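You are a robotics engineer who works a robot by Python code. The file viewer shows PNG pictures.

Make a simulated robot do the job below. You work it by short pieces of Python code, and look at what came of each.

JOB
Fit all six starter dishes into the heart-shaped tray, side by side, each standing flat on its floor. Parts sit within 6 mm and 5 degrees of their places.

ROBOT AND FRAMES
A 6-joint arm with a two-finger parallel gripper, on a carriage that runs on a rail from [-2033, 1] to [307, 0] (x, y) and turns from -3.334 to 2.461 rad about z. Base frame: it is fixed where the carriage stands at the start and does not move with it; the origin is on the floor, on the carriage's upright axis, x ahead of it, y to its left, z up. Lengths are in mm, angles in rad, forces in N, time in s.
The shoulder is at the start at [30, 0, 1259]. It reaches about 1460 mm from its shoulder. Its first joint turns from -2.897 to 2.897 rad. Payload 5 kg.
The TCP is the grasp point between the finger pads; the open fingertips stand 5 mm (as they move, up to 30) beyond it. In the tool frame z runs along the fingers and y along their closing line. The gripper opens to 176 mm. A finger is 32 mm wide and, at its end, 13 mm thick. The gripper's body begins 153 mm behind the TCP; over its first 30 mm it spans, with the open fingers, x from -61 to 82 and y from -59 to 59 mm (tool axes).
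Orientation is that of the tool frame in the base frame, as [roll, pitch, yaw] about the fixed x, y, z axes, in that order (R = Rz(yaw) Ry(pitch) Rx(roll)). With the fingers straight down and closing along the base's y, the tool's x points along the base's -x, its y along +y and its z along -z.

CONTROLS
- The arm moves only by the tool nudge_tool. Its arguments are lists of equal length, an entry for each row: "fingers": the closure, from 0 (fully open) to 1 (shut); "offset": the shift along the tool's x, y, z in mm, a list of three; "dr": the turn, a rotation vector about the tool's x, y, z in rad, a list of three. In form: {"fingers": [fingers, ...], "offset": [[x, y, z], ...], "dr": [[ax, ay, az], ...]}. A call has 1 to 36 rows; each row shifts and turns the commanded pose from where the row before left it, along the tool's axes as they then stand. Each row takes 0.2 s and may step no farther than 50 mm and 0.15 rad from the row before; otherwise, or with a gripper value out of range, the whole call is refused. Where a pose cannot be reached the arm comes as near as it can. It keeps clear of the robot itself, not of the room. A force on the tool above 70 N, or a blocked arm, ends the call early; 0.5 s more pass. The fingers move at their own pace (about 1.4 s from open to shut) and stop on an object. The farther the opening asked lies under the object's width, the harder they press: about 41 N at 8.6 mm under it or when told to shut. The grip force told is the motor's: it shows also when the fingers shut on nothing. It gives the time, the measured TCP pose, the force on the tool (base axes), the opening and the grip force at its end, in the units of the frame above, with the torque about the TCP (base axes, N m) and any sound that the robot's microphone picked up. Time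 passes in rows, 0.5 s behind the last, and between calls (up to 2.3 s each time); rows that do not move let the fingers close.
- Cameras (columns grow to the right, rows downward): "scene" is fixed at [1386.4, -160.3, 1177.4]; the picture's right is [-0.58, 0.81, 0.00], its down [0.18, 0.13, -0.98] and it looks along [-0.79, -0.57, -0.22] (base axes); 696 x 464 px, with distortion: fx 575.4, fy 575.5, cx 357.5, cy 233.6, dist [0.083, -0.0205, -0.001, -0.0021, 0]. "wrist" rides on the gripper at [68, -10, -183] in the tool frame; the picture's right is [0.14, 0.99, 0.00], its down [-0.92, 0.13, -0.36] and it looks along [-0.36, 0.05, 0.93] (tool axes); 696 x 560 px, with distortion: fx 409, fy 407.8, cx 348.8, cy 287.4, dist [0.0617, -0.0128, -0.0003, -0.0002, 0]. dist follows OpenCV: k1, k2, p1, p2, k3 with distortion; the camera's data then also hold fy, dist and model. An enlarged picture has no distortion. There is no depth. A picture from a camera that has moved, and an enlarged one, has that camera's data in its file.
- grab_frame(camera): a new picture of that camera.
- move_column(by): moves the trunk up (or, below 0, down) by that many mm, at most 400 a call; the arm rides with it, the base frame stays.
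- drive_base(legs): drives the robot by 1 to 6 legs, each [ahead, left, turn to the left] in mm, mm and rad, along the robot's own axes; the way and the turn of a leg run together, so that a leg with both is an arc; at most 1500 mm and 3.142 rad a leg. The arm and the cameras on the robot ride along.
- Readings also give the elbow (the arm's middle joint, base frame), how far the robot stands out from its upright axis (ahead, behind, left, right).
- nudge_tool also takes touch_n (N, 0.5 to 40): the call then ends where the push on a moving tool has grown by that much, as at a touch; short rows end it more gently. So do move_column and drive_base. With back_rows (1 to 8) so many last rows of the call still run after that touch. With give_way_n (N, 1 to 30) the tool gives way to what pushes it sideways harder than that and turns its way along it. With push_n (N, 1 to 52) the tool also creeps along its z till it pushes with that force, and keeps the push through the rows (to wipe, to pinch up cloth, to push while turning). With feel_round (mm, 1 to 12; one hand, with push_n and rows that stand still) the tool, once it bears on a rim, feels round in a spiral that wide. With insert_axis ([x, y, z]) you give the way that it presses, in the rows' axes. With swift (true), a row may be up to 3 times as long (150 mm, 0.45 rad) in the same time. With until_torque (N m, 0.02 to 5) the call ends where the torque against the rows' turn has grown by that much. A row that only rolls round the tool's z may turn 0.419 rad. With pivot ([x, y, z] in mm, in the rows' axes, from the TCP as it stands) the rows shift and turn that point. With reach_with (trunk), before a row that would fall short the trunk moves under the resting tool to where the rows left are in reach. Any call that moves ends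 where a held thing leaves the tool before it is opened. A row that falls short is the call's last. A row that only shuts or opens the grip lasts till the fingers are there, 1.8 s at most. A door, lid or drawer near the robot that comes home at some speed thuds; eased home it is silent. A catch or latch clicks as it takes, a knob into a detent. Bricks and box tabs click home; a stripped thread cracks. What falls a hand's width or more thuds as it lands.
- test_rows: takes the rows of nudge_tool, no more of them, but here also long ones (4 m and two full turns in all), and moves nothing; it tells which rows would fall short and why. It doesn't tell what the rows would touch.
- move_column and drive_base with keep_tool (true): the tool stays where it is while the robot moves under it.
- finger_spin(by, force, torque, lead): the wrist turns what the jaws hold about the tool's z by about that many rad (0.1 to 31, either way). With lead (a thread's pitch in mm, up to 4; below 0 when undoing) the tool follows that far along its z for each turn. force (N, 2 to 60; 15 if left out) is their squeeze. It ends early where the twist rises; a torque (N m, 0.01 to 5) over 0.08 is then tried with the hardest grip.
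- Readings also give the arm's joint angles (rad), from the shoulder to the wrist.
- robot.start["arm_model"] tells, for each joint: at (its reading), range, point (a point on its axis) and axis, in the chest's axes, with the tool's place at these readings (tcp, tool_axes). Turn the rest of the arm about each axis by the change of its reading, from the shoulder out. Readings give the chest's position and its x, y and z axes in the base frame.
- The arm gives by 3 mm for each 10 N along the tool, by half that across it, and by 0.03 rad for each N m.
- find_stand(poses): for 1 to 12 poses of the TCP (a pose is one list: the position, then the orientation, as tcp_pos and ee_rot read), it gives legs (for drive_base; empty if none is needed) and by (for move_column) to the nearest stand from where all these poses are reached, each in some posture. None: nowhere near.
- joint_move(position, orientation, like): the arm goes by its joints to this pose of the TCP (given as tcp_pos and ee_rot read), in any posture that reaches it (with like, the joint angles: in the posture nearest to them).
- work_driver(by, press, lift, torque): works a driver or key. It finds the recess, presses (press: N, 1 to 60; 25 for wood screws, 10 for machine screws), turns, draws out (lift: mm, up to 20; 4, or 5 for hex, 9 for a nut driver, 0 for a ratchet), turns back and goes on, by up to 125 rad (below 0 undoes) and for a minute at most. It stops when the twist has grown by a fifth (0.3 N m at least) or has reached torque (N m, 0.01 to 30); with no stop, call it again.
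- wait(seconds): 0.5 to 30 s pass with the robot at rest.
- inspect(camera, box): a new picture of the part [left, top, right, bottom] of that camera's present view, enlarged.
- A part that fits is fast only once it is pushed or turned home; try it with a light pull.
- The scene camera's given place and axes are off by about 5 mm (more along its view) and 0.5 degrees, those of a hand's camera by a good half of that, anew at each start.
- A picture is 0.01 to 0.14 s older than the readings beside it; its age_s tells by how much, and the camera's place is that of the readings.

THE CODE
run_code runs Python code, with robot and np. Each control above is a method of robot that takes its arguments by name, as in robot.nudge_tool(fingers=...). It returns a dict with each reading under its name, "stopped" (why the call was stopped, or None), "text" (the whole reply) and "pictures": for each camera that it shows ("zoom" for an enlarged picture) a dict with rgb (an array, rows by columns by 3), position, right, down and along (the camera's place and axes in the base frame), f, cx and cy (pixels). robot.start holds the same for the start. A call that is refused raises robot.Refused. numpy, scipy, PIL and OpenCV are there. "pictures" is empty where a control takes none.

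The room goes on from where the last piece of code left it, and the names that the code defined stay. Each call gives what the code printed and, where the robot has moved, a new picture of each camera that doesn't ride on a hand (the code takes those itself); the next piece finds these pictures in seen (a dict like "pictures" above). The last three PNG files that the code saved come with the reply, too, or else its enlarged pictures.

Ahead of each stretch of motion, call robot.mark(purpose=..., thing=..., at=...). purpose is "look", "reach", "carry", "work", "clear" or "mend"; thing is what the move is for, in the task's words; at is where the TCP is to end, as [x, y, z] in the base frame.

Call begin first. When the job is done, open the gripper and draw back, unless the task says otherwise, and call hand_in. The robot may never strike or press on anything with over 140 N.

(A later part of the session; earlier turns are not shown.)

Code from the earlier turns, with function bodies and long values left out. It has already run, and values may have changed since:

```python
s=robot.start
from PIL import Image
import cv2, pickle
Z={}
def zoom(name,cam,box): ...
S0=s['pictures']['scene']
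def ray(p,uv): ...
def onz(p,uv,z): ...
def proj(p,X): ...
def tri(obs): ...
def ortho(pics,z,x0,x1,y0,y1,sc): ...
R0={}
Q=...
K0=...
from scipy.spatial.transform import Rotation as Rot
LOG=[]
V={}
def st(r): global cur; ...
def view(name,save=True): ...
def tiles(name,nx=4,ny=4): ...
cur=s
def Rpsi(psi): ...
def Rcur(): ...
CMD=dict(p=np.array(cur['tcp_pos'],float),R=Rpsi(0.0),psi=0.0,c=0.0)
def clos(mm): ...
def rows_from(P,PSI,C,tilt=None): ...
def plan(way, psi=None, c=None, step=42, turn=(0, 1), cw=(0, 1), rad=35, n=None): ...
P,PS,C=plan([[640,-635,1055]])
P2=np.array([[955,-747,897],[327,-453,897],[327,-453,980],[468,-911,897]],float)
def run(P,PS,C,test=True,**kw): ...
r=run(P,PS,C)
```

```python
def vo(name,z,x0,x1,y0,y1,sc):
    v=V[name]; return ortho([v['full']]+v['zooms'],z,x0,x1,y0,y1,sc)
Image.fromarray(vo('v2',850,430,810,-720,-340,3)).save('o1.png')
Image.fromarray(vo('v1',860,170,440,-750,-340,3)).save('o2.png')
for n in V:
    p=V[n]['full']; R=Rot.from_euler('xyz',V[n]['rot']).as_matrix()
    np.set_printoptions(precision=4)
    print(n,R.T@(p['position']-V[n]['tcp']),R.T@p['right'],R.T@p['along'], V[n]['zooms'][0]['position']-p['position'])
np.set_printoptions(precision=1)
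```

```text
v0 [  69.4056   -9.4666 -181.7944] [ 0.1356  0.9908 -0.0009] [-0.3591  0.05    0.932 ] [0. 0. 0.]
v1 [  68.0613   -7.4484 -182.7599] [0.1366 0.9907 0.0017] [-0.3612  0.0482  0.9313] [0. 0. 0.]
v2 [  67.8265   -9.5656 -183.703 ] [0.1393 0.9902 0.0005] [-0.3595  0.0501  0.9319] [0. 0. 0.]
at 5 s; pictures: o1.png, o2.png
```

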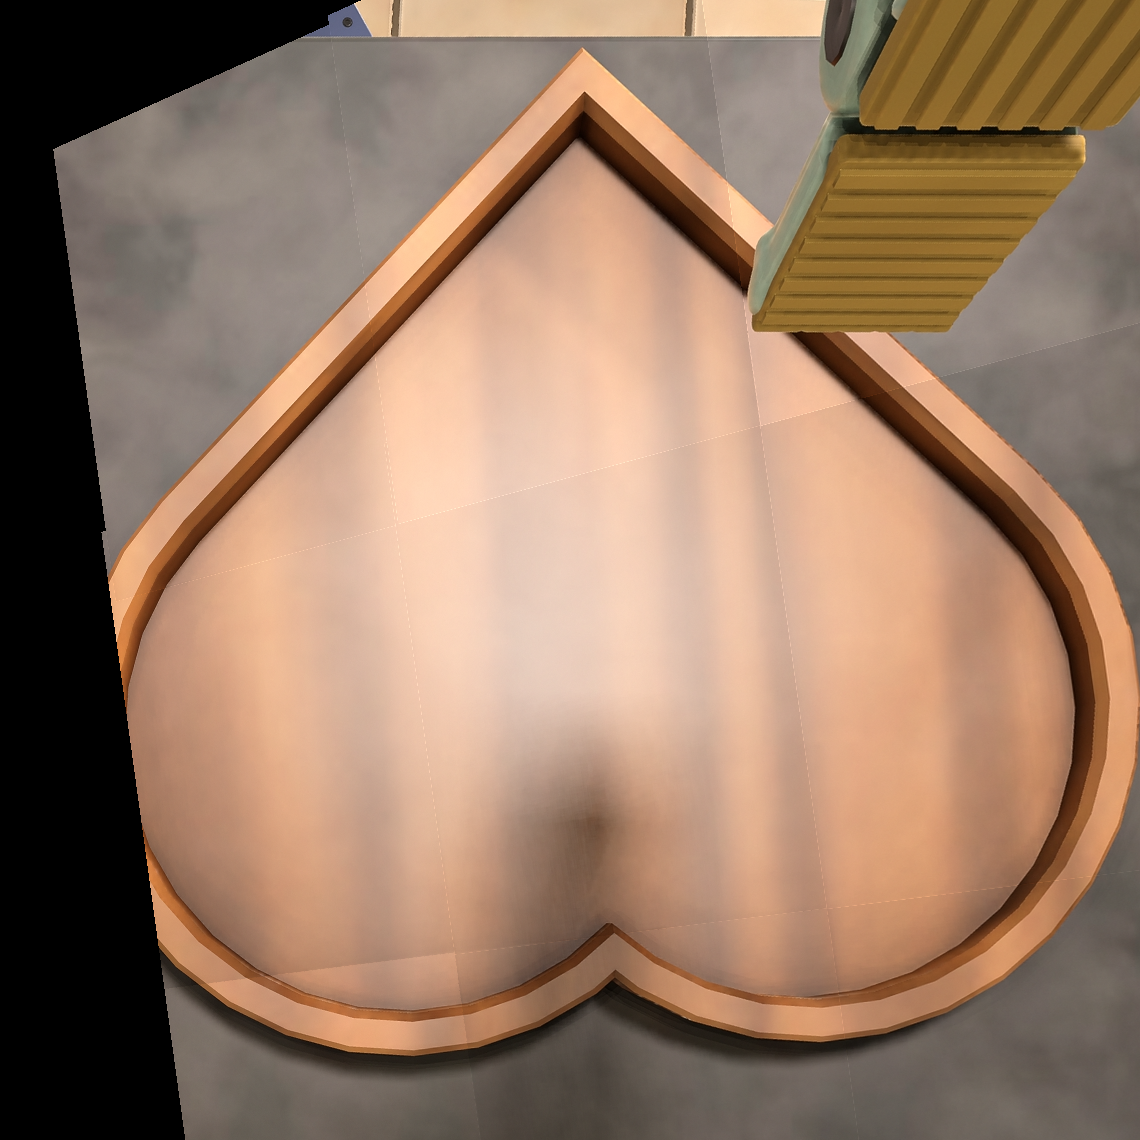

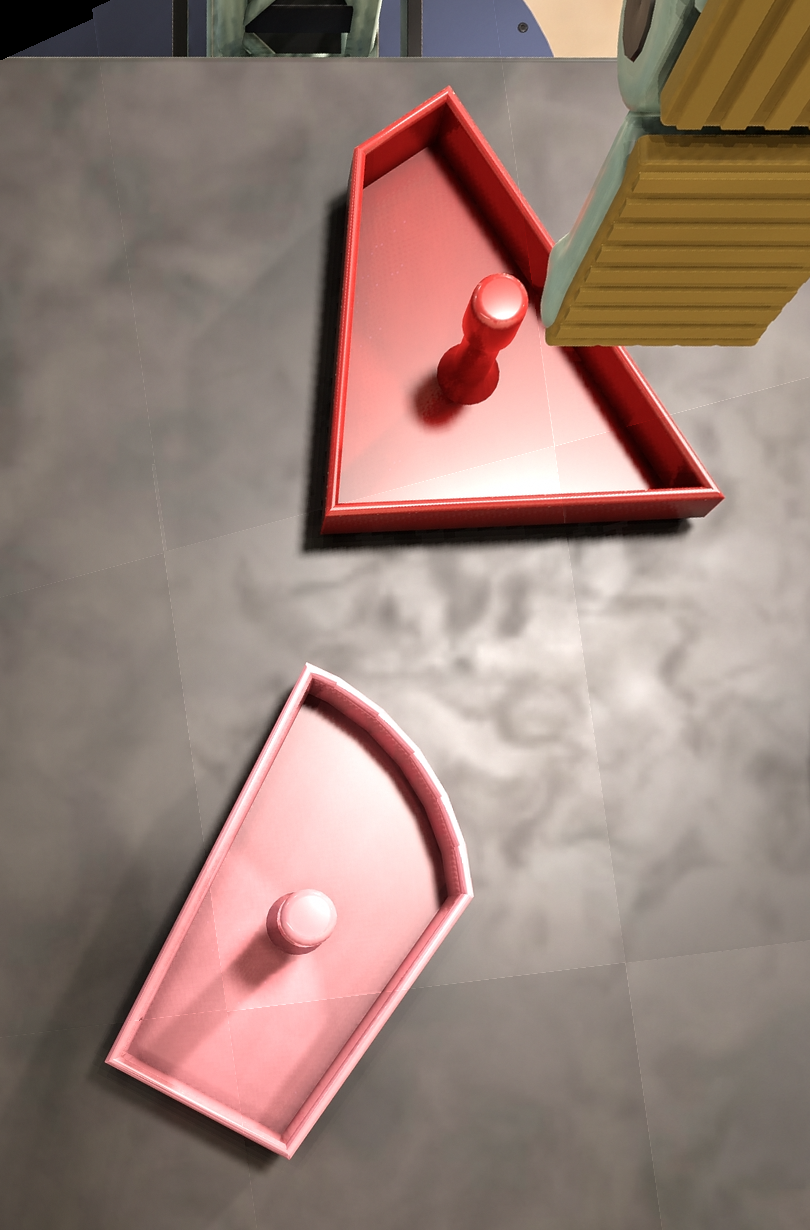

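```python
V['s0']=dict(full=S0,zooms=[Z[k] for k in ['s_tray','s_yellow','s_teal','s_blue','s_white','s_pink','s_red','s_t1','s_t2','s_t3']])
def sheet(items,half=10,sc=10,cols=5,fn='sheet.png',marks=None):
    # items: (view,label,x,y,z); crop centred on the point, grid ticks every 2 mm
    ims=[]
    for it in items:
        n,lab,x,y,z=it
        im=vo(n,z,x-half,x+half-1e-6,y-half+1e-6,y+half,sc).copy(); c=half*sc
        for d in range(-half,half+1,2):
            u=c+d*sc; L=10 if d==0 else 4
            cv2.line(im,(u,0),(u,L),(0,255,0),1);cv2.line(im,(0,u),(L,u),(0,255,0),1)
        cv2.drawMarker(im,(c,c),(0,255,0),cv2.MARKER_CROSS,7,1)
        cv2.putText(im,n+' '+lab,(12,2*c-5),0,0.45,(0,255,255),1)
        ims.append(im)
    while len(ims)%cols: ims.append(np.zeros_like(ims[0]))
    Image.fromarray(np.vstack([np.hstack(ims[i:i+cols]) for i in range(0,len(ims),cols)])).save(fn)
def o2w(u,v,x0,y1,sc): return x0+u/sc,y1-v/sc
G={}
for lab,uv in dict(pA=(290,1159),pB=(105,1062),pC=(307,662),pD=(473,895),r1=(326,511),r2=(354,150),r3=(451,86),r4=(724,497)).items():
    G[lab]=(*o2w(*uv,170,-340,3),859)
items=[(n,l,*G[l]) for n in('v1','v0') for l in G]
sheet(items,cols=4)
```

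```text
at 5 s; pictures: sheet.png
```

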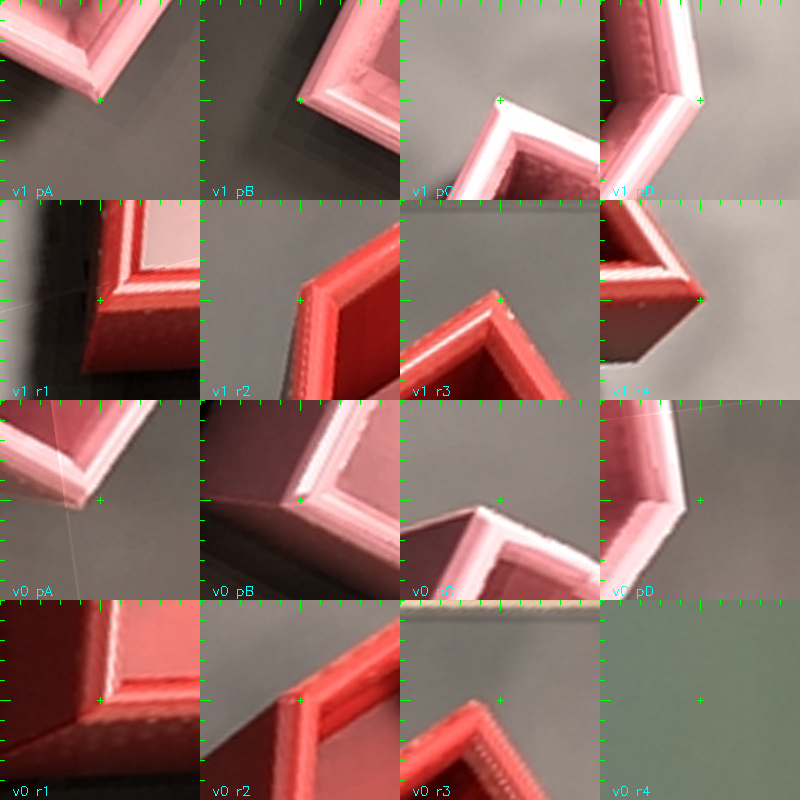

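```python
a=onz(V['v2']['full'],[(262,397),(271,471),(324,419),(449,450)],857)[:,:2]
print(a, R0['yellow'][[2,1]], R0['teal'][[0,1]])
d=(a[:2]-R0['yellow'][[2,1]]).mean(0); print(d)
ky=np.array(K0['yellow'])+d; print(ky)
assert np.linalg.norm(d)<15
robot.mark(purpose='reach',thing='yellow starter dish',at=[ky[0],ky[1],895])
P,PS,C=plan([[ky[0]-30,ky[1]+10,990],[ky[0]-2,ky[1],962]],c=clos(44),cw=(0,0.8))
r=run(P,PS,C)
view('v3'); tiles('v3')
```

```text
[[ 863.9 -702.4]
 [ 967.2 -684.7]
 [ 884.3 -630.9]
 [ 907.5 -481.1]] [[ 870.3 -706.6]
 [ 955.6 -690.9]] [[ 892.6 -629.3]
 [ 915.3 -478.4]]
[2.6 5.2]
[ 957.7 -741.7]
t 8.0 stopped None pos [956.0, -742.8, 960.2] rot [-3.139, -0.005, 3.136] F [0.0, 0.1, 0.4] T [0.01, -0.01, 0.01] open 43.8 0.0 q [0.866, 1.028, 0.0, 1.229, -0.005, 0.887, -0.859]
11 rows; cmd [ 955.7 -741.7  962. ] 0.0 meas-cmd [ 0.3 -1.1 -1.8]
at 8 s; pictures: scene, v3.png
```

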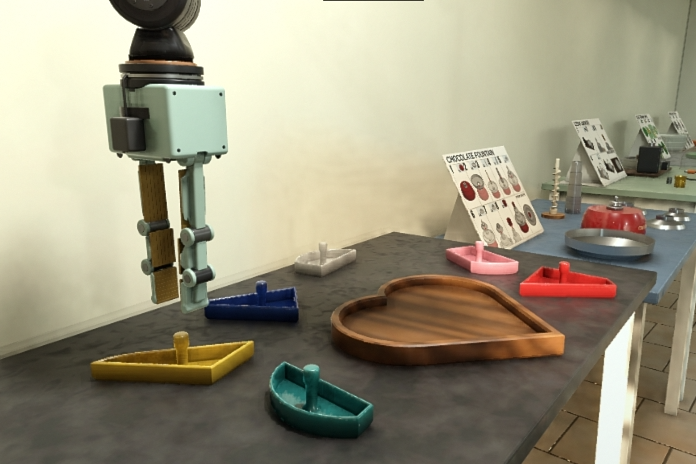

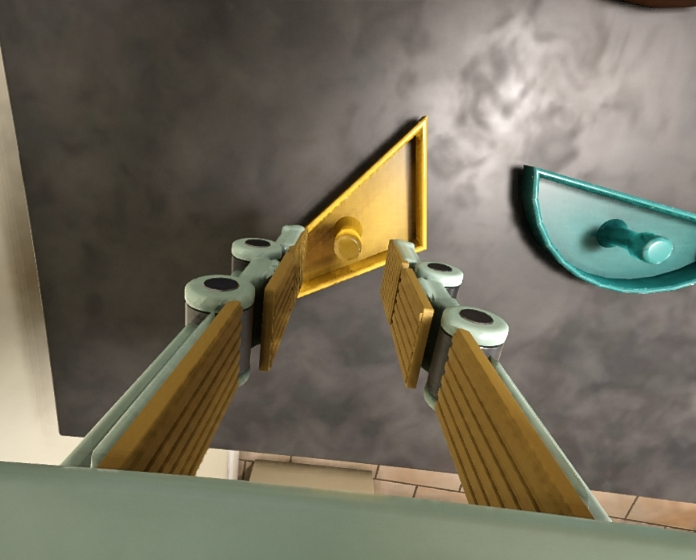

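```python
zoom('v3_f','wrist',[270,200,430,329])
zoom('s3_f','scene',[90,250,270,395])
Image.fromarray(vo('v3',858,840,1060,-850,-480,3)).save('o1.png')
```

```text
v3_f 4.35 times; it has an f, cx and cy of its own (562, 696, 3) 1780.2 342.7 380.2
s3_f 3.19 times; it has an f, cx and cy of its own (460, 696, 3) 1838.4 905.6 -52.0
at 8 s; pictures: v3_f.png, s3_f.png, o1.png
```

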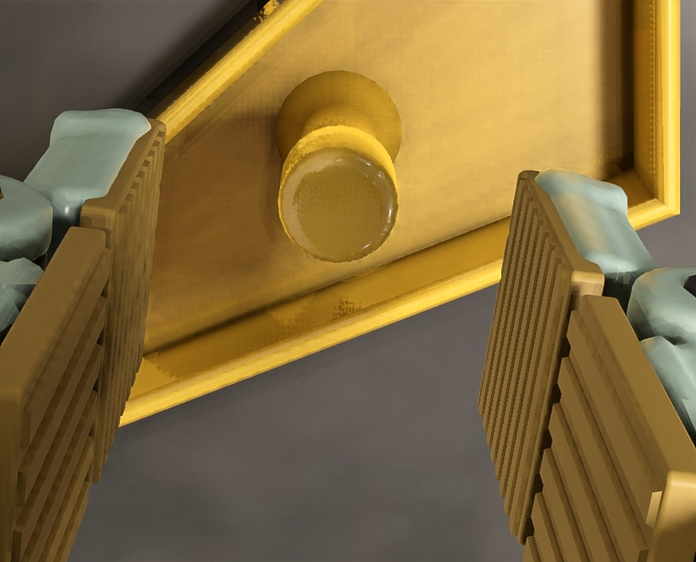

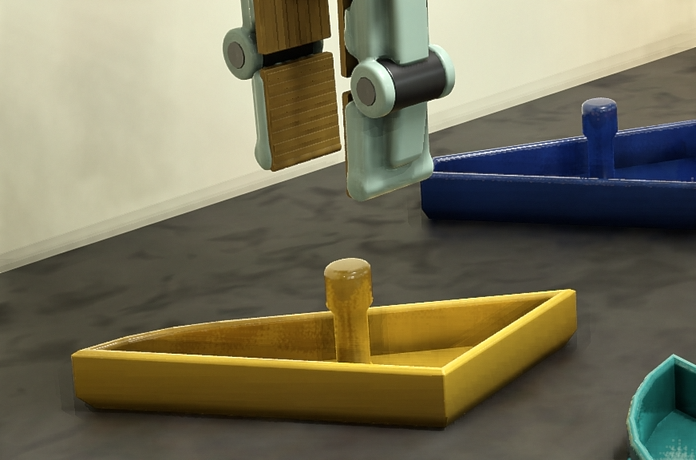

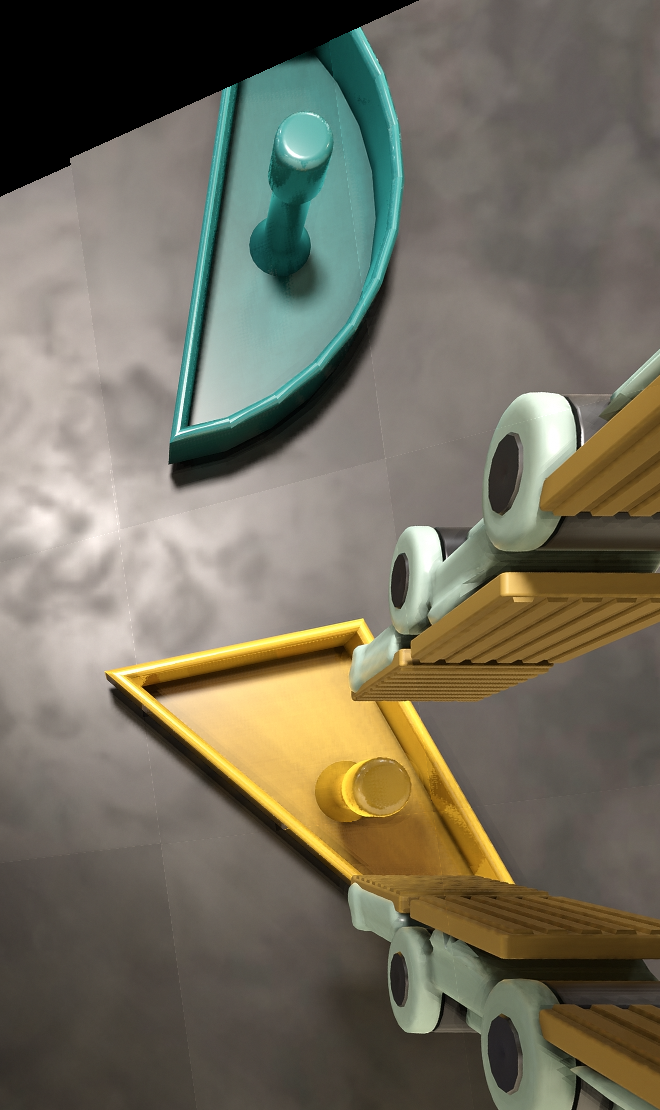

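```python
for lab,uv in dict(y1=(106,673),y2=(363,619),t1=(172,438)).items(): G[lab]=(*o2w(*uv,840,-480,3),858)
G['t2']=(920,-475,858); G['t3']=(951,-472.5,858)
for lab,i in dict(b1=0,b2=1,b3=2,b4=3).items(): G[lab]=(*(R0['blue'][i]+[7,4]),858)
for lab,i in dict(w1=0,w2=1,w3=8).items(): G[lab]=(*(R0['white'][i]+[7,4]),858)
G['Ttip']=(622.5,-366.4,862); G['Ttin']=(623,-381,864); G['Tno']=(633,-648,860); G['Tnoo']=(633,-663,864)
items=[(n,l,*G[l]) for n,l in [('v3','y1'),('v3','y2'),('v3','t1'),('v2','y1'),('v2','y2'),('v2','t1'),('v2','t2'),('v2','t3'),('v2','b1'),('v2','b3'),('v2','b4'),('v1','b3'),('v1','w1'),('v1','w3'),('v2','w1'),('v2','Ttip'),('v2','Ttin'),('v2','Tno'),('v2','Tnoo'),('v1','Ttip'),('v1','Ttin'),('v1','Tno'),('v1','Tnoo'),('v0','w2')]]
sheet(items,cols=6)
```

```text
at 8 s; pictures: sheet.png
```

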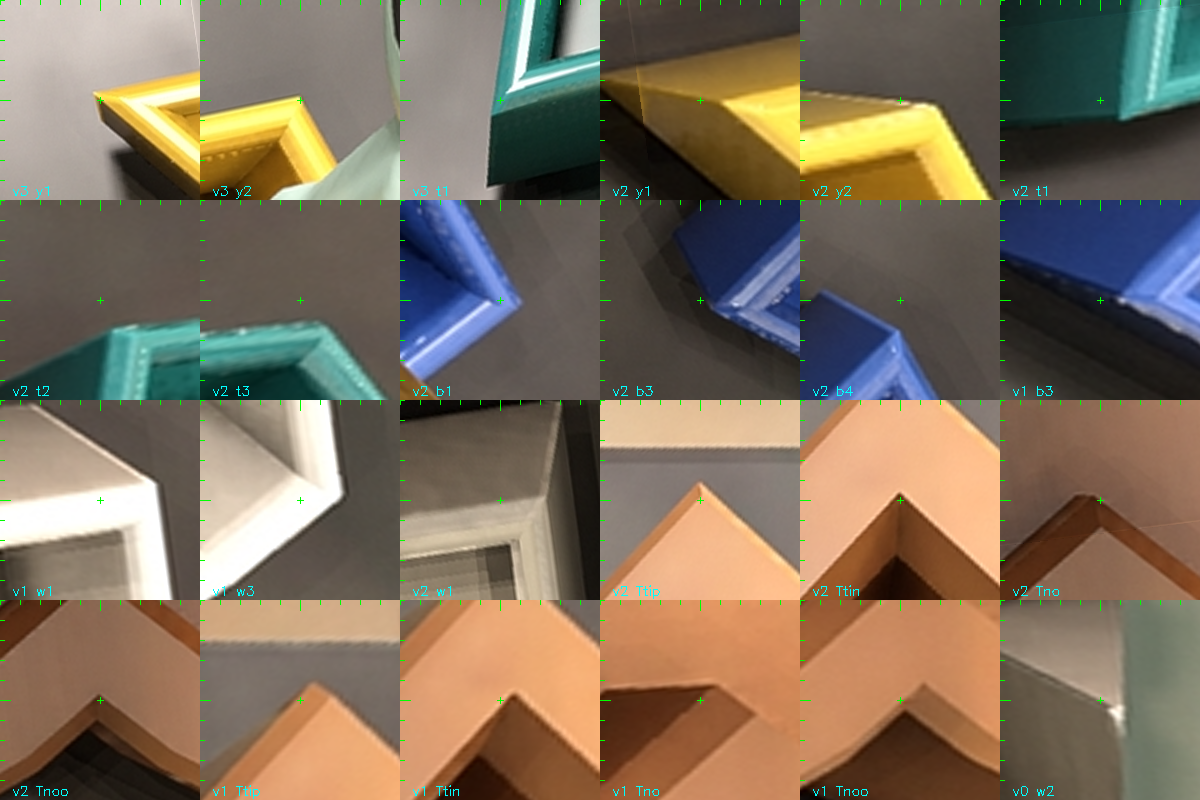

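```python
from scipy.optimize import least_squares
OBS=[]  # (view,label,normalised xy,sigma)
def camM(p): 
    M=np.c_[p['right'],p['down'],p['along']]; U,_,Vt=np.linalg.svd(M); return U@Vt
def addw(n,lab,X,sig=0.0008):
    p=V[n]['full']; c=camM(p).T@(np.array(X,float)-p['position']); OBS.append((n,lab,c[:2]/c[2],sig))
def addpx(n,lab,p,uv,sig=0.0008):
    addw(n,lab,p['position']+300*ray(p,uv)[0],sig)
def adds(n,lab,du,dv,g=None,sig=0.0008):
    x,y,z=G[g or lab]; addw(n,lab,(x+du/10,y-dv/10,z),sig)
for a in [('v1','pA',-1,3),('v1','pB',-2,0),('v1','pC',-2,-3),('v1','pD',4,1),('v1','r1',-1,6),('v1','r2',4,-14),('v1','r3',-4,-10),('v1','r4',7,-1),
 ('v0','pA',-19,8),('v0','pB',-19,5),('v0','pC',-22,7),('v0','pD',-14,10),('v0','r1',-21,19),('v0','r2',-20,-3),('v0','r3',-24,0),
 ('v3','y1',-6,-7),('v3','y2',0,-3),('v3','t1',-8,15),('v2','y1',20,1),('v2','y2',36,5),('v2','t1',20,20),('v2','t2',8,29),('v2','t3',25,23),
 ('v2','b1',23,2),('v2','b3',8,10),('v2','b4',-6,29),('v1','b3',12,0),('v1','w1',57,-16),('v1','w3',45,-6),('v2','w1',45,-3),
 ('v2','Ttin',0,-7),('v2','Tno',-10,-5),('v2','Tnot',1,26,'Tno'),('v2','Tnoo',-1,-5),('v1','Ttin',14,-7),('v1','Tno',15,-15),('v1','Tnot',55,12,'Tno'),('v1','Tnoo',22,-16)]: adds(*a)
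for lab,n,uv in [('pA','s_pink',(130,206)),('pB','s_pink',(283,185)),('pC','s_pink',(560,280)),('pD','s_pink',(277,280)),('r1','s_red',(201,189)),('r2','s_red',(582,259)),('r3','s_red',(632,299)),('r4','s_red',(67,293)),
 ('w1','s_white',(319,277)),('w2','s_white',(527,180)),('w3','s_white',(159,253)),('b1','s_blue',(59,259)),('b2','s_blue',(84,224)),('b3','s_blue',(598,152)),('b4','s_blue',(617,282)),
 ('t1','s_teal',(153,51)),('t2','s_teal',(622,280)),('t3','s_teal',(546,351)),('y3','s_yellow',(33,241)),('y2','s_yellow',(482,263)),('y1','s_yellow',(640,163)),
 ('Ttin','s_t1',(495,250)),('Tno','s_t2',(389,157)),('Tnot','s_t2',(381,141)),
 ('kp','s_pink',(329,163)),('kr','s_red',(330,167)),('kw','s_white',(329,140)),('kb','s_blue',(395,125)),('kt','s_teal',(296,89)),('ky','s_yellow',(366,137))]:
    addpx('s0',lab,Z[n],uv,0.0008)
addpx('v3','ky',Z['v3_f'],(338,205)); addw('v3','kt',(*o2w(304,141,840,-480,3),858),0.0012)
addw('v1','kp',(*o2w(308,916,170,-340,3),860),0.001); addw('v1','kr',(*o2w(500,300,170,-340,3),860),0.001)
addpx('v0','kp',Z['w0_pr'],(173,291),0.001); addpx('v0','kr',Z['w0_pr'],(517,419),0.001)
def zgroup(l):
    if l[0]=='k': return 'knob'
    if l in('Ttin','Tnot','Tnoo'): return 'ttop'
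    if l[0]=='T': return None
    if l[0] in 'prwbty' and len(l)==2: return 'rim'
    return None
def BA(verbose=True):
    global CAM,PT,ZG,MOUNT
    views=sorted({o[0] for o in OBS}); labs=sorted({o[1] for o in OBS}); zg=sorted({zgroup(l) for l in labs if zgroup(l)})
    X0=[]
    for l in labs:
        n,_,xy,_=[o for o in OBS if o[1]==l][0]; p=V[n]['full']; d=camM(p)@np.r_[xy,1]
        z=887 if l[0]=='k' else 858
        X0.append(p['position']+d*(z-p['position'][2])/d[2])
    x0=np.r_[np.zeros(6+6*len(views)),np.ravel(X0),[887 if g=='knob' else 860 for g in zg]]
    Ms={n:camM(V[n]['full']) for n in views}
    def cams(x):
        out={}
        for i,n in enumerate(views):
            p=V[n]['full']; M=Ms[n]; e=x[6+6*i:12+6*i]+(0 if n[0]=='s' else x[:6])
            out[n]=(p['position']+M@e[:3],M@Rot.from_rotvec(e[3:]/1000).as_matrix())
        return out
    k=6+6*len(views)
    def f(x):
        c=cams(x); X=x[k:k+3*len(labs)].reshape(-1,3); r=[]
        for n,l,xy,sg in OBS:
            o,M=c[n]; q=M.T@(X[labs.index(l)]-o); r+=list((q[:2]/q[2]-xy)/sg)
        r+=list(x[:3]/2)+list(x[3:6]/4)
        for i,n in enumerate(views):
            e=x[6+6*i:12+6*i]
            r+=list(e[:3]/np.array([4,4,7]))+list(e[3:]/7) if n[0]=='s' else list(e[:3]/0.5)+list(e[3:]/1.0)
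        for i,l in enumerate(labs):
            if zgroup(l): r.append((X[i,2]-x[k+3*len(labs)+zg.index(zgroup(l))])/0.15)
        return np.array(r)
    sol=least_squares(f,x0,loss='soft_l1'); x=sol.x
    CAM=cams(x); PT=dict(zip(labs,x[k:k+3*len(labs)].reshape(-1,3))); ZG=dict(zip(zg,x[k+3*len(labs):])); MOUNT=x[:6]
    if verbose:
        cov=np.linalg.pinv(sol.jac.T@sol.jac); print('mount',x[:6],'sd',np.sqrt(np.diag(cov))[:6],'z',ZG)
        for i,n in enumerate(views): print(n,x[6+6*i:12+6*i])
        r=f(x)[:2*len(OBS)].reshape(-1,2); print('rms',np.sqrt((r**2).mean()))
        for o,e in zip(OBS,r):
            if np.abs(e).max()>2: print('bad',o[:2],e)
BA()
for l in PT: print(l,PT[l],end='; ')
# finger corners in the tool frame
def intool(n,p,uv,ytool):
    R=Rot.from_euler('xyz',V[n]['rot']).as_matrix(); d=R.T@ray(p,uv)[0]; o=np.array([68,-10,-183.])
    return o,d
for uv in [(524,172),(479,405),(163,122)]:
    o,d=intool('v3',Z['v3_f'],uv,0)
    print(uv,[o+d*(z+183)/d[2] for z in (24,28,32)])
```

```text
mount [ 0.4  0.1 -0.5 -0.1  2.9  1.4] sd [1.9 1.9 2.  1.5 1.4 1.2] z {'knob': np.float64(887.671665809027), 'rim': np.float64(859.4240291271948), 'ttop': np.float64(867.7496939481853)}
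s0 [-1.7  2.3  1.9  0.4  0.6 -3.1]
v0 [ 0.1  0.5 -0.2 -1.1  0.2 -0.3]
v1 [-0.3 -0.3 -0.2  0.2 -0.2  0.3]
v2 [ 0.2 -0.4  0.5  1.2  0.2  0. ]
v3 [-0.   0.2 -0.  -0.2 -0.   0.1]
rms 0.29272826925187745
Tno [ 630.4 -645.7  863.9]; Tnoo [ 631.3 -660.5  867.8]; Tnot [ 630.8 -648.6  867.8]; Ttin [ 621.7 -380.8  867.7]; b1 [ 820.  -868.5  859.4]; b2 [ 797.2 -885.2  859.4]; b3 [ 665.7 -813.5  859.4]; b4 [ 743.9 -737.3  859.4]; kb [ 745.5 -816.1  887.7]; kp [ 269.7 -645.4  887.7]; kr [ 329.7 -453.1  887.7]; kt [ 936.2 -548.2  887.7]; kw [ 474.9 -906.5  887.7]; ky [ 959.2 -741.9  887.7]; pA [ 265.8 -725.3  859.4]; pB [ 204.1 -692.7  859.4]; pC [ 271.5 -559.   859.4]; pD [ 327.5 -637.3  859.4]; r1 [ 278.1 -509.5  859.4]; r2 [ 288.  -386.7  859.4]; r3 [ 319.8 -365.6  859.4]; r4 [ 411.8 -504.2  859.4]; t1 [ 896.6 -626.4  859.4]; t2 [ 918.6 -476.9  859.4]; t3 [ 950.7 -473.7  859.5]; w1 [ 538.1 -860.3  859.4]; w2 [ 390.1 -881.9  859.4]; w3 [ 546.5 -923.6  859.4]; y1 [ 874.8 -702.4  859.4]; y2 [ 960.9 -684.9  859.5]; y3 [1035.7 -815.1  859.4]; (524, 172) [array([17.4, 19.1, 24. ]), array([16.4, 19.6, 28. ]), array([15.4, 20.2, 32. ])]
(479, 405) [array([-13. ,  18.8,  24. ]), array([-14.6,  19.3,  28. ]), array([-16.1,  19.9,  32. ])]
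(163, 122) [array([ 17.4, -24.2,  24. ]), array([ 16.4, -24.5,  28. ]), array([ 15.4, -24.8,  32. ])]
at 8 s; pictures: none, as the robot has not moved
```

```python
def meanmount():
    Ms=[];ts=[]
    for n,v in V.items():
        if n[0]=='s': continue
        R=Rot.from_euler('xyz',v['rot']).as_matrix(); Ms.append(R.T@camM(v['full'])); ts.append(R.T@(v['full']['position']-v['tcp']))
    return Rot.from_matrix(Ms).mean().as_matrix(),np.array(ts)
Mn,ts=meanmount(); print(ts,ts.mean(0)); np.set_printoptions(precision=4); print(Mn); np.set_printoptions(precision=1)
tn=np.array([68.2,-9.6,-183.])
def toolpose(n):
    p=V[n]['full']; R=camM(p)@Mn.T; return p['position']-R@tn,R
FOBS=[]
def addf(n,p,uv,x,y,grp):
    c=camM(V[n]['full']).T@ray(p,uv)[0]; FOBS.append((c[:2]/c[2],x,y,grp))
addf('v3',Z['v3_f'],(524,172),15.6,22.1,0); addf('v3',Z['v3_f'],(479,405),-15.6,22.1,0); addf('v3',Z['v3_f'],(163,122),15.6,-22.1,0)
for u,x in((752,15.8),(950,-15.8)):
    p=V['v2']['full']; c=camM(p).T@(np.array([*o2w(u,331,430,-340,3),850])-p['position']); FOBS.append((c[:2]/c[2],x,88.1,1))
def BA(verbose=True):
    global CAM,PT,ZG,MOUNT,ZF
    views=sorted({o[0] for o in OBS}); labs=sorted({o[1] for o in OBS}); zg=sorted({zgroup(l) for l in labs if zgroup(l)})
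    X0=[]
    for l in labs:
        n,_,xy,_=[o for o in OBS if o[1]==l][0]; p=V[n]['full']; d=camM(p)@np.r_[xy,1]
        z=887 if l[0]=='k' else 858
        X0.append(p['position']+d*(z-p['position'][2])/d[2])
    x0=np.r_[np.zeros(6+6*len(views)),np.ravel(X0),[887 if g=='knob' else 860 for g in zg],29,5]
    Ms={n:camM(V[n]['full']) for n in views}; li={l:i for i,l in enumerate(labs)}
    def cams(x):
        out={}
        for i,n in enumerate(views):
            p=V[n]['full']; M=Ms[n]; e=x[6+6*i:12+6*i]+(0 if n[0]=='s' else x[:6])
            out[n]=(p['position']+M@e[:3],M@Rot.from_rotvec(e[3:]/1000).as_matrix())
        return out
    k=6+6*len(views)
    def f(x):
        c=cams(x); X=x[k:k+3*len(labs)].reshape(-1,3); r=[]
        for n,l,xy,sg in OBS:
            o,M=c[n]; q=M.T@(X[li[l]]-o); r+=list((q[:2]/q[2]-xy)/sg)
        o=tn+Mn@x[:3]; M=Mn@Rot.from_rotvec(x[3:6]/1000).as_matrix()
        for xy,a,b,g in FOBS:
            q=M.T@(np.array([a,b,x[-2+g]])-o); r+=list((q[:2]/q[2]-xy)/0.002)
        r+=[(x[-1]-5)/0.7,(x[-2]-29)/1.5]
        r+=list(x[:3]/2)+list(x[3:6]/4)
        for i,n in enumerate(views):
            e=x[6+6*i:12+6*i]
            r+=list(e[:3]/np.array([4,4,7]))+list(e[3:]/7) if n[0]=='s' else list(e[:3]/0.5)+list(e[3:]/1.0)
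        for i,l in enumerate(labs):
            if zgroup(l): r.append((X[i,2]-x[k+3*len(labs)+zg.index(zgroup(l))])/0.15)
        return np.array(r)
    sol=least_squares(f,x0,loss='soft_l1'); x=sol.x
    CAM=cams(x); PT=dict(zip(labs,x[k:k+3*len(labs)].reshape(-1,3))); ZG=dict(zip(zg,x[k+3*len(labs):])); MOUNT=x[:6]; ZF=x[-2:]
    if verbose:
        cov=np.linalg.pinv(sol.jac.T@sol.jac); print('mount',x[:6],'sd',np.sqrt(np.diag(cov))[:6],'z',{a:round(float(b),1) for a,b in ZG.items()},'tips',ZF)
        for i,n in enumerate(views): print(n,x[6+6*i:12+6*i])
        r=f(x)[:2*len(OBS)+2*len(FOBS)].reshape(-1,2); print('rms',np.sqrt((r**2).mean()),'fingers',r[len(OBS):].ravel())
        for o,e in zip(OBS,r):
            if np.abs(e).max()>2: print('bad',o[:2],e)
BA()
for l in PT: print(l,PT[l],end='; ')
def fixp(n,p):
    # picture with the fitted camera pose
    if n in CAM: o,M=CAM[n]
    elif n[0]=='s': o,M=CAM['s0']
    else:
        M0=camM(V[n]['full']); o=V[n]['full']['position']+M0@MOUNT[:3]; M=M0@Rot.from_rotvec(MOUNT[3:]/1000).as_matrix()
    q=dict(p); q.update(position=o,right=M[:,0],down=M[:,1],along=M[:,2]); return q
t,R=toolpose('v3'); print('\ntool',t)
print(proj(fixp('s0',Z['s3_f']),[t+R@[15.6,-22,ZF[0]],t+R@[-15.6,-22,ZF[0]]]),'seen (341,150),(274,171)')
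```

```text
[[  69.4   -9.5 -181.8]
 [  68.1   -7.4 -182.8]
 [  67.8   -9.6 -183.7]
 [  67.8   -9.4 -182.2]] [  68.3   -9.  -182.6]
[[ 0.1378 -0.9227 -0.3601]
 [ 0.9905  0.1285  0.0498]
 [ 0.0003 -0.3635  0.9316]]
mount [ 1.6  1.  -1.4 -0.3  3.   1.3] sd [0.4 0.5 1.  1.5 1.4 1.2] z {'knob': 888.8, 'rim': 860.6, 'ttop': 868.9} tips [29.3  5.1]
s0 [-0.8  1.5  0.6  0.4  0.5 -3.1]
v0 [ 0.1  0.5 -0.2 -1.1  0.1 -0.3]
v1 [-0.4 -0.3 -0.2  0.3 -0.3  0.4]
v2 [ 0.2 -0.4  0.5  1.2  0.2  0.1]
v3 [ 0.   0.3 -0.  -0.3  0.   0.1]
rms 0.3247566427729193 fingers [-1.1  0.2 -0.2 -0.1  0.1  0.7  0.4  0.2  0.6 -1.3]
Tno [ 630.8 -644.4  865.1]; Tnoo [ 631.7 -659.2  868.9]; Tnot [ 631.2 -647.3  868.9]; Ttin [ 622.  -379.5  868.9]; b1 [ 820.4 -867.1  860.6]; b2 [ 797.6 -883.8  860.6]; b3 [ 666.1 -812.1  860.5]; b4 [ 744.3 -736.   860.5]; kb [ 745.9 -814.7  888.8]; kp [ 270.1 -644.1  888.8]; kr [ 330.1 -451.8  888.8]; kt [ 936.6 -546.8  888.8]; kw [ 475.3 -905.2  888.8]; ky [ 959.6 -740.5  888.8]; pA [ 266.2 -724.   860.5]; pB [ 204.5 -691.4  860.6]; pC [ 271.9 -557.7  860.6]; pD [ 327.9 -636.   860.6]; r1 [ 278.4 -508.2  860.6]; r2 [ 288.3 -385.4  860.6]; r3 [ 320.1 -364.3  860.6]; r4 [ 412.1 -502.9  860.5]; t1 [ 897.  -625.   860.6]; t2 [ 919.  -475.5  860.5]; t3 [ 951.1 -472.3  860.6]; w1 [ 538.5 -858.9  860.6]; w2 [ 390.5 -880.6  860.6]; w3 [ 546.9 -922.2  860.6]; y1 [ 875.2 -701.1  860.5]; y2 [ 961.3 -683.5  860.6]; y3 [1036.1 -813.7  860.6]; 
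tool [ 956.5 -742.4  959.5]
[[342.6 146.7]
 [277.2 167.7]] seen (341,150),(274,171)
at 8 s; pictures: none, as the robot has not moved
```

```python
def sync(n):
    t,R=toolpose(n); Rr=Rot.from_euler('xyz',V[n]['rot']).as_matrix()
    R=Rot.from_matrix([R,Rr]).mean([3,1]).as_matrix(); t=0.65*t+0.35*V[n]['tcp']
    ps=np.degrees(np.arctan2(-R[1,0],-R[0,0])); ps+=360*np.round((CMD['psi']-ps)/360)
    print('sync',t-CMD['p'],'dpsi %.2f'%(ps-CMD['psi']),'tilt mrad',R[:2,2]*1000)
    CMD.update(p=t,R=R,psi=ps)
ZG_=898.0
def grasp(k,thing,psi=None):
    tgt=np.array([k[0],k[1],ZG_]); robot.mark(purpose='reach',thing=thing,at=tgt.tolist())
    P,PS,C=plan([[k[0],k[1],ZG_+28],tgt],psi=psi,step=24,rad=15,turn=(0,0.6))
    P=np.r_[P,[tgt],[tgt]]; PS=np.r_[PS,PS[-1],PS[-1]]; C=np.r_[C,1,1]
    return run(P,PS,C)
sync('v3')
r=grasp(PT['ky'],'yellow starter dish',psi=0)
view('v4'); tiles('v4')
zoom('s4','scene',[90,280,270,400])
```

```text
sync [ 0.6 -0.8 -2.3] dpsi -0.23 tilt mrad [-4.7 -2.2]
t 10.3 stopped None pos [959.9, -738.9, 898.4] rot [3.139, 0.003, -3.139] F [-0.3, 0.5, -0.1] T [-0.01, -0.01, -0.02] open 17.7 40.8 q [0.864, 1.089, 0.0, 1.232, 0.003, 0.82, -0.873]
6 rows; cmd [ 959.6 -740.5  898. ] 0.0 meas-cmd [0.3 1.6 0.4]
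s4 3.85 times; it has an f, cx and cy of its own (460, 696, 3) 2216.4 1020.1 -175.9
at 10 s; pictures: scene, v4.png, s4.png
```

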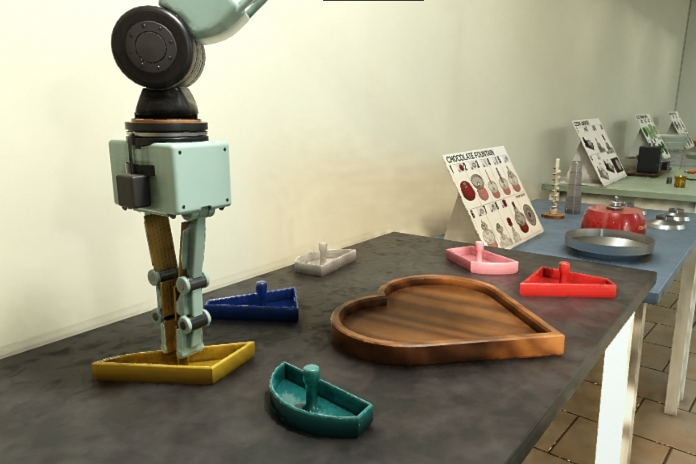

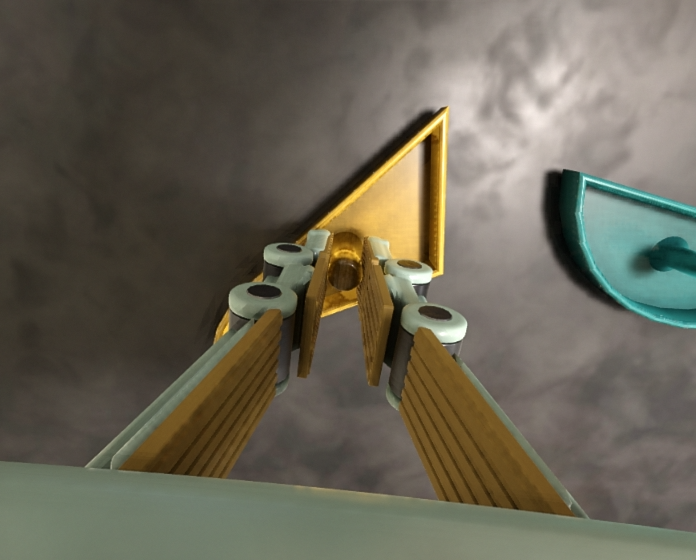

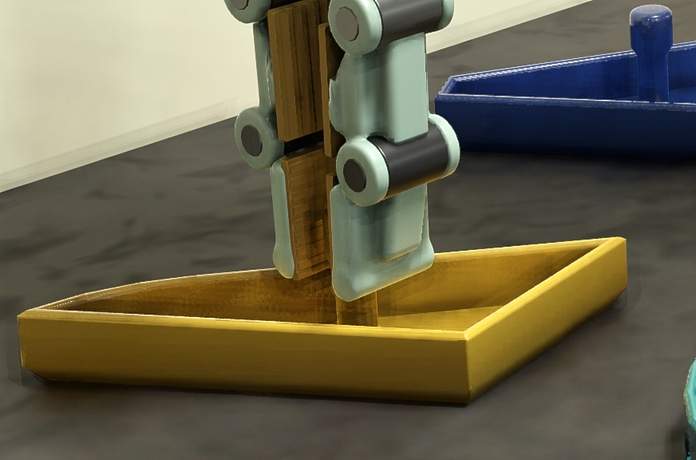

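```python
def vo(name,z,x0,x1,y0,y1,sc):
    v=V[name]; return ortho([fixp(name,q) for q in [v['full']]+v['zooms']],z,x0,x1,y0,y1,sc)
def draw(im,Q,x0,y1,sc,col=(0,255,0),closed=True):
    uv=np.c_[(Q[:,0]-x0)*sc,(y1-Q[:,1])*sc]
    cv2.polylines(im,[np.round(uv*16).astype(np.int32)],closed,col,1,cv2.LINE_AA,4)
im=vo('v2',868.9,440,800,-710,-355,3.4).copy()
Image.fromarray(im).save('o1.png')
im=vo('v1',868.9,440,700,-710,-355,3).copy()
Image.fromarray(im).save('o2.png')
```

```text
at 10 s; pictures: o1.png, o2.png
```

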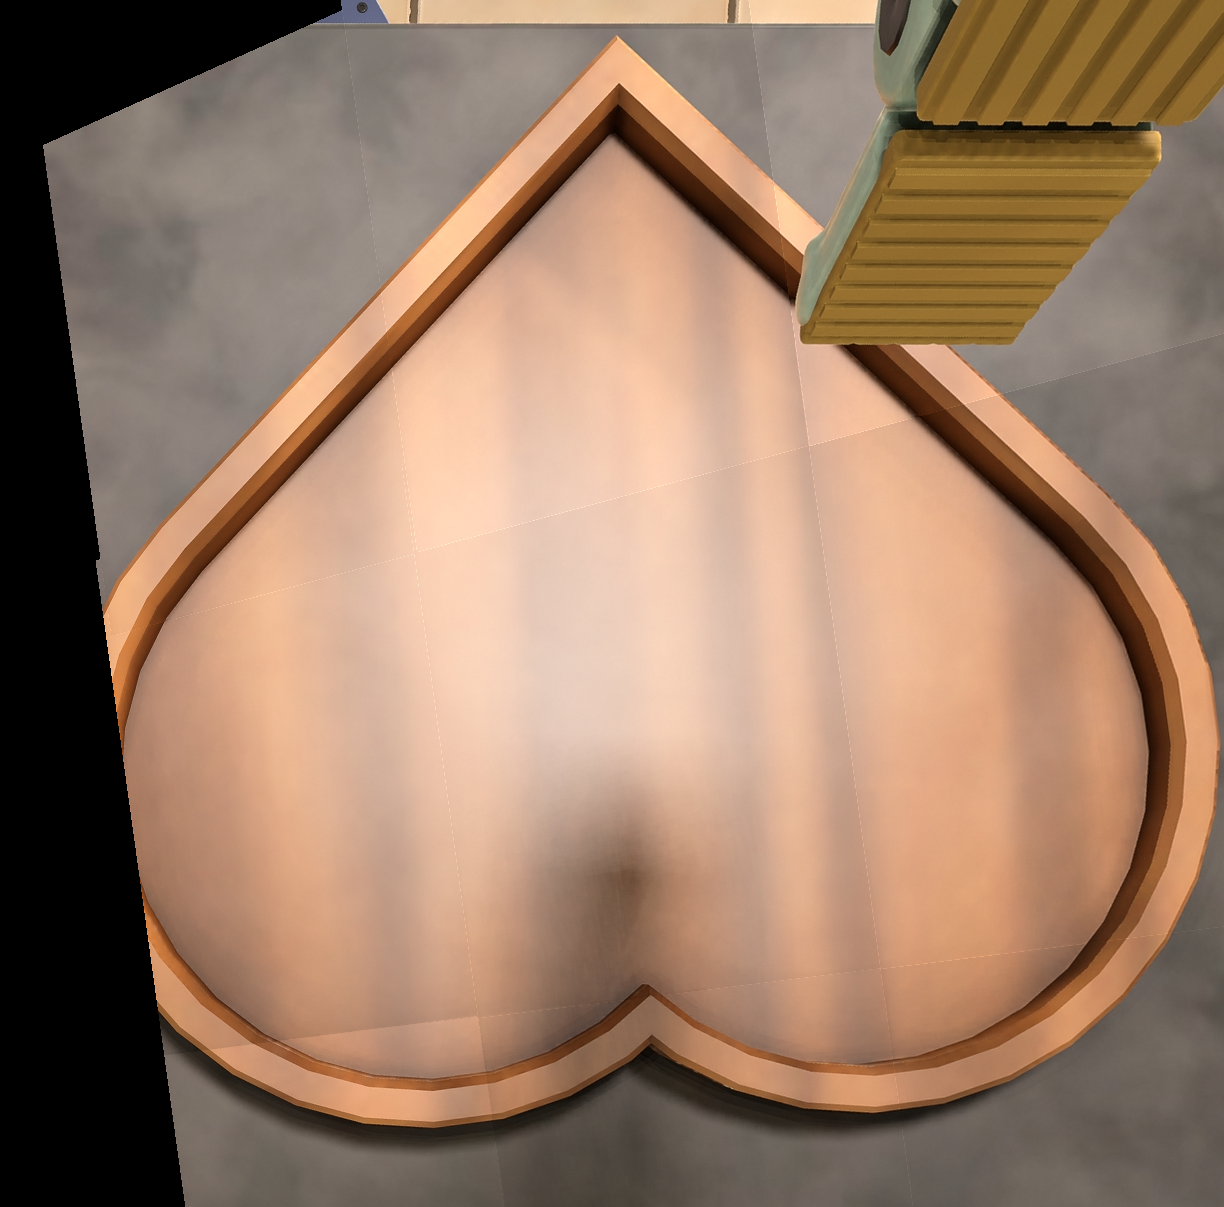

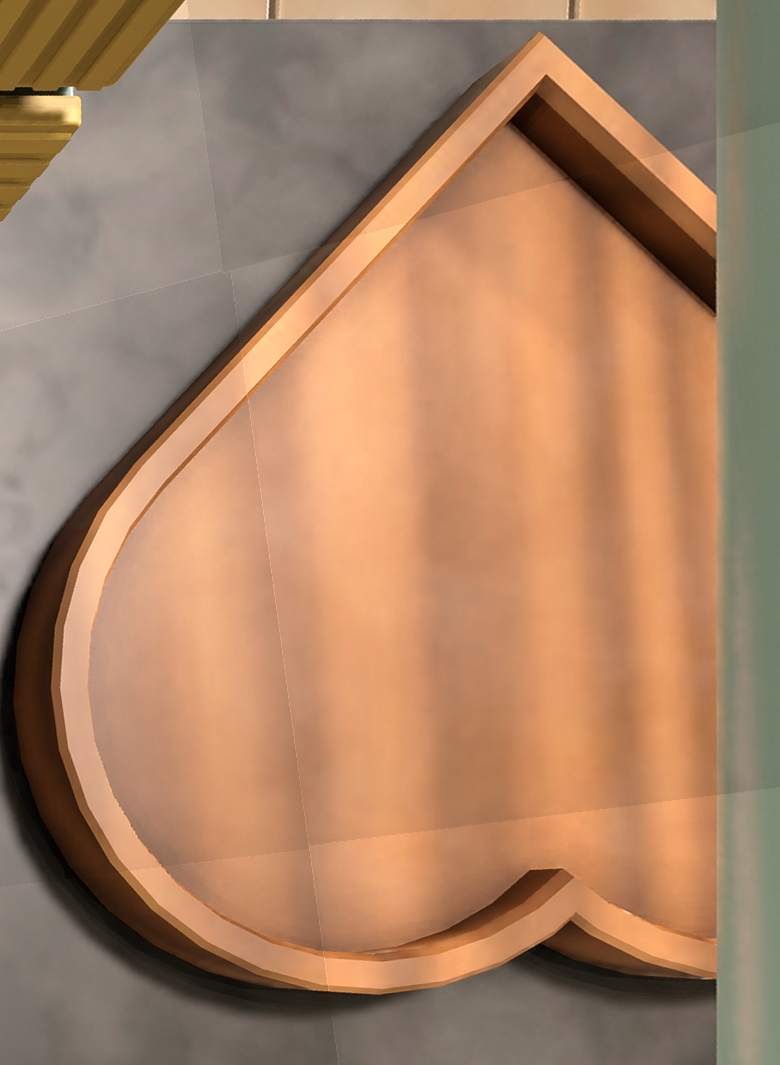

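```python
from scipy.ndimage import map_coordinates, gaussian_filter1d
def R2(a): a=np.radians(a); return np.array([[np.cos(a),-np.sin(a)],[np.sin(a),np.cos(a)]])
def sample(n,X):
    v=V[n]; out=np.full((len(X),3),np.nan)
    for q in [v['full']]+v['zooms']:
        p=fixp(n,q); uv=proj(p,X); h,w_=p['rgb'].shape[:2]
        m=(uv[:,0]>=3)&(uv[:,0]<w_-4)&(uv[:,1]>=3)&(uv[:,1]<h-4)
        if m.any(): out[m]=np.stack([map_coordinates(p['rgb'][...,k].astype(np.float32),[uv[m,1],uv[m,0]],order=1) for k in range(3)],1)
    return out
def profiles(n,Q,N,z,w=4,st_=0.1):
    s_=np.arange(-w,w+1e-6,st_); T=np.c_[-N[:,1],N[:,0]]; acc=0
    for t in(-1,0,1):
        X=(Q+t*T)[:,None,:]+s_[None,:,None]*N[:,None,:]
        acc=acc+sample(n,np.c_[X.reshape(-1,2),np.full(X.shape[0]*X.shape[1],z)]).reshape(len(Q),len(s_),3)/3
    return s_,acc
def heart(a,off=0,ds=3):
    # tip at the origin, notch at (0,-a*sqrt2); returns points and outward normals (clockwise from the tip)
    u=np.array([1,-1])/2**.5; v=np.array([-1,-1])/2**.5; Q=[];N=[]
    for t in np.arange(0,a,ds): Q.append(u*t); N.append(-v)
    for th in np.arange(0,np.pi,ds/(a/2)):
        d=-v*np.cos(th)+u*np.sin(th); Q.append(u*a+v*a/2+d*a/2); N.append(d)
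    Q=np.array(Q);N=np.array(N); Q=np.r_[Q,(Q*[-1,1])[::-1]]; N=np.r_[N,(N*[-1,1])[::-1]]
    return Q+off*N,N
TR=dict(o=np.array([622.1,-382.9]),ang=1.95,a=185.0)
def T2W(Q): return np.asarray(Q)@R2(TR['ang']).T+TR['o']
import matplotlib; matplotlib.use('Agg'); import matplotlib.pyplot as plt
Q,N=heart(185,2.4,1.5); rows=[]
for n,z in(('v2',868.9),('v1',868.9),('v2',865),('v2',852)):
    s_,pr=profiles(n,T2W(Q),N@R2(TR['ang']).T,z,w=10)
    im=np.nan_to_num(pr).astype(np.uint8).transpose(1,0,2)[::-1]; im=cv2.resize(im,None,fx=2.5,fy=1,interpolation=cv2.INTER_NEAREST).copy()
    im[100,::6]=(0,255,0); im[124,::6]=(0,255,255); rows.append(im)
Image.fromarray(np.vstack(rows)).save('o1.png')
```

```text
Traceback (most recent call last):
  File "code23", line 27, in <module>
    import matplotlib; matplotlib.use('Agg'); import matplotlib.pyplot as plt
    ^^^^^^^^^^^^^^^^^
ModuleNotFoundError: No module named 'matplotlib'
at 10 s; pictures: none, as the robot has not moved
```

```python
Q,N=heart(185,2.4,1.5); rows=[]
for n,z in(('v2',868.9),('v1',868.9),('v2',865),('v2',852)):
    s_,pr=profiles(n,T2W(Q),N@R2(TR['ang']).T,z,w=10)
    im=np.nan_to_num(pr).astype(np.uint8).transpose(1,0,2)[::-1]; im=cv2.resize(im,None,fx=2,fy=1,interpolation=cv2.INTER_NEAREST).copy()
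    im[100,::6]=(0,255,0); im[124,::6]=(0,255,255); rows.append(im)
Image.fromarray(np.vstack(rows)).save('o1.png')
```

```text
at 10 s; pictures: o1.png
```

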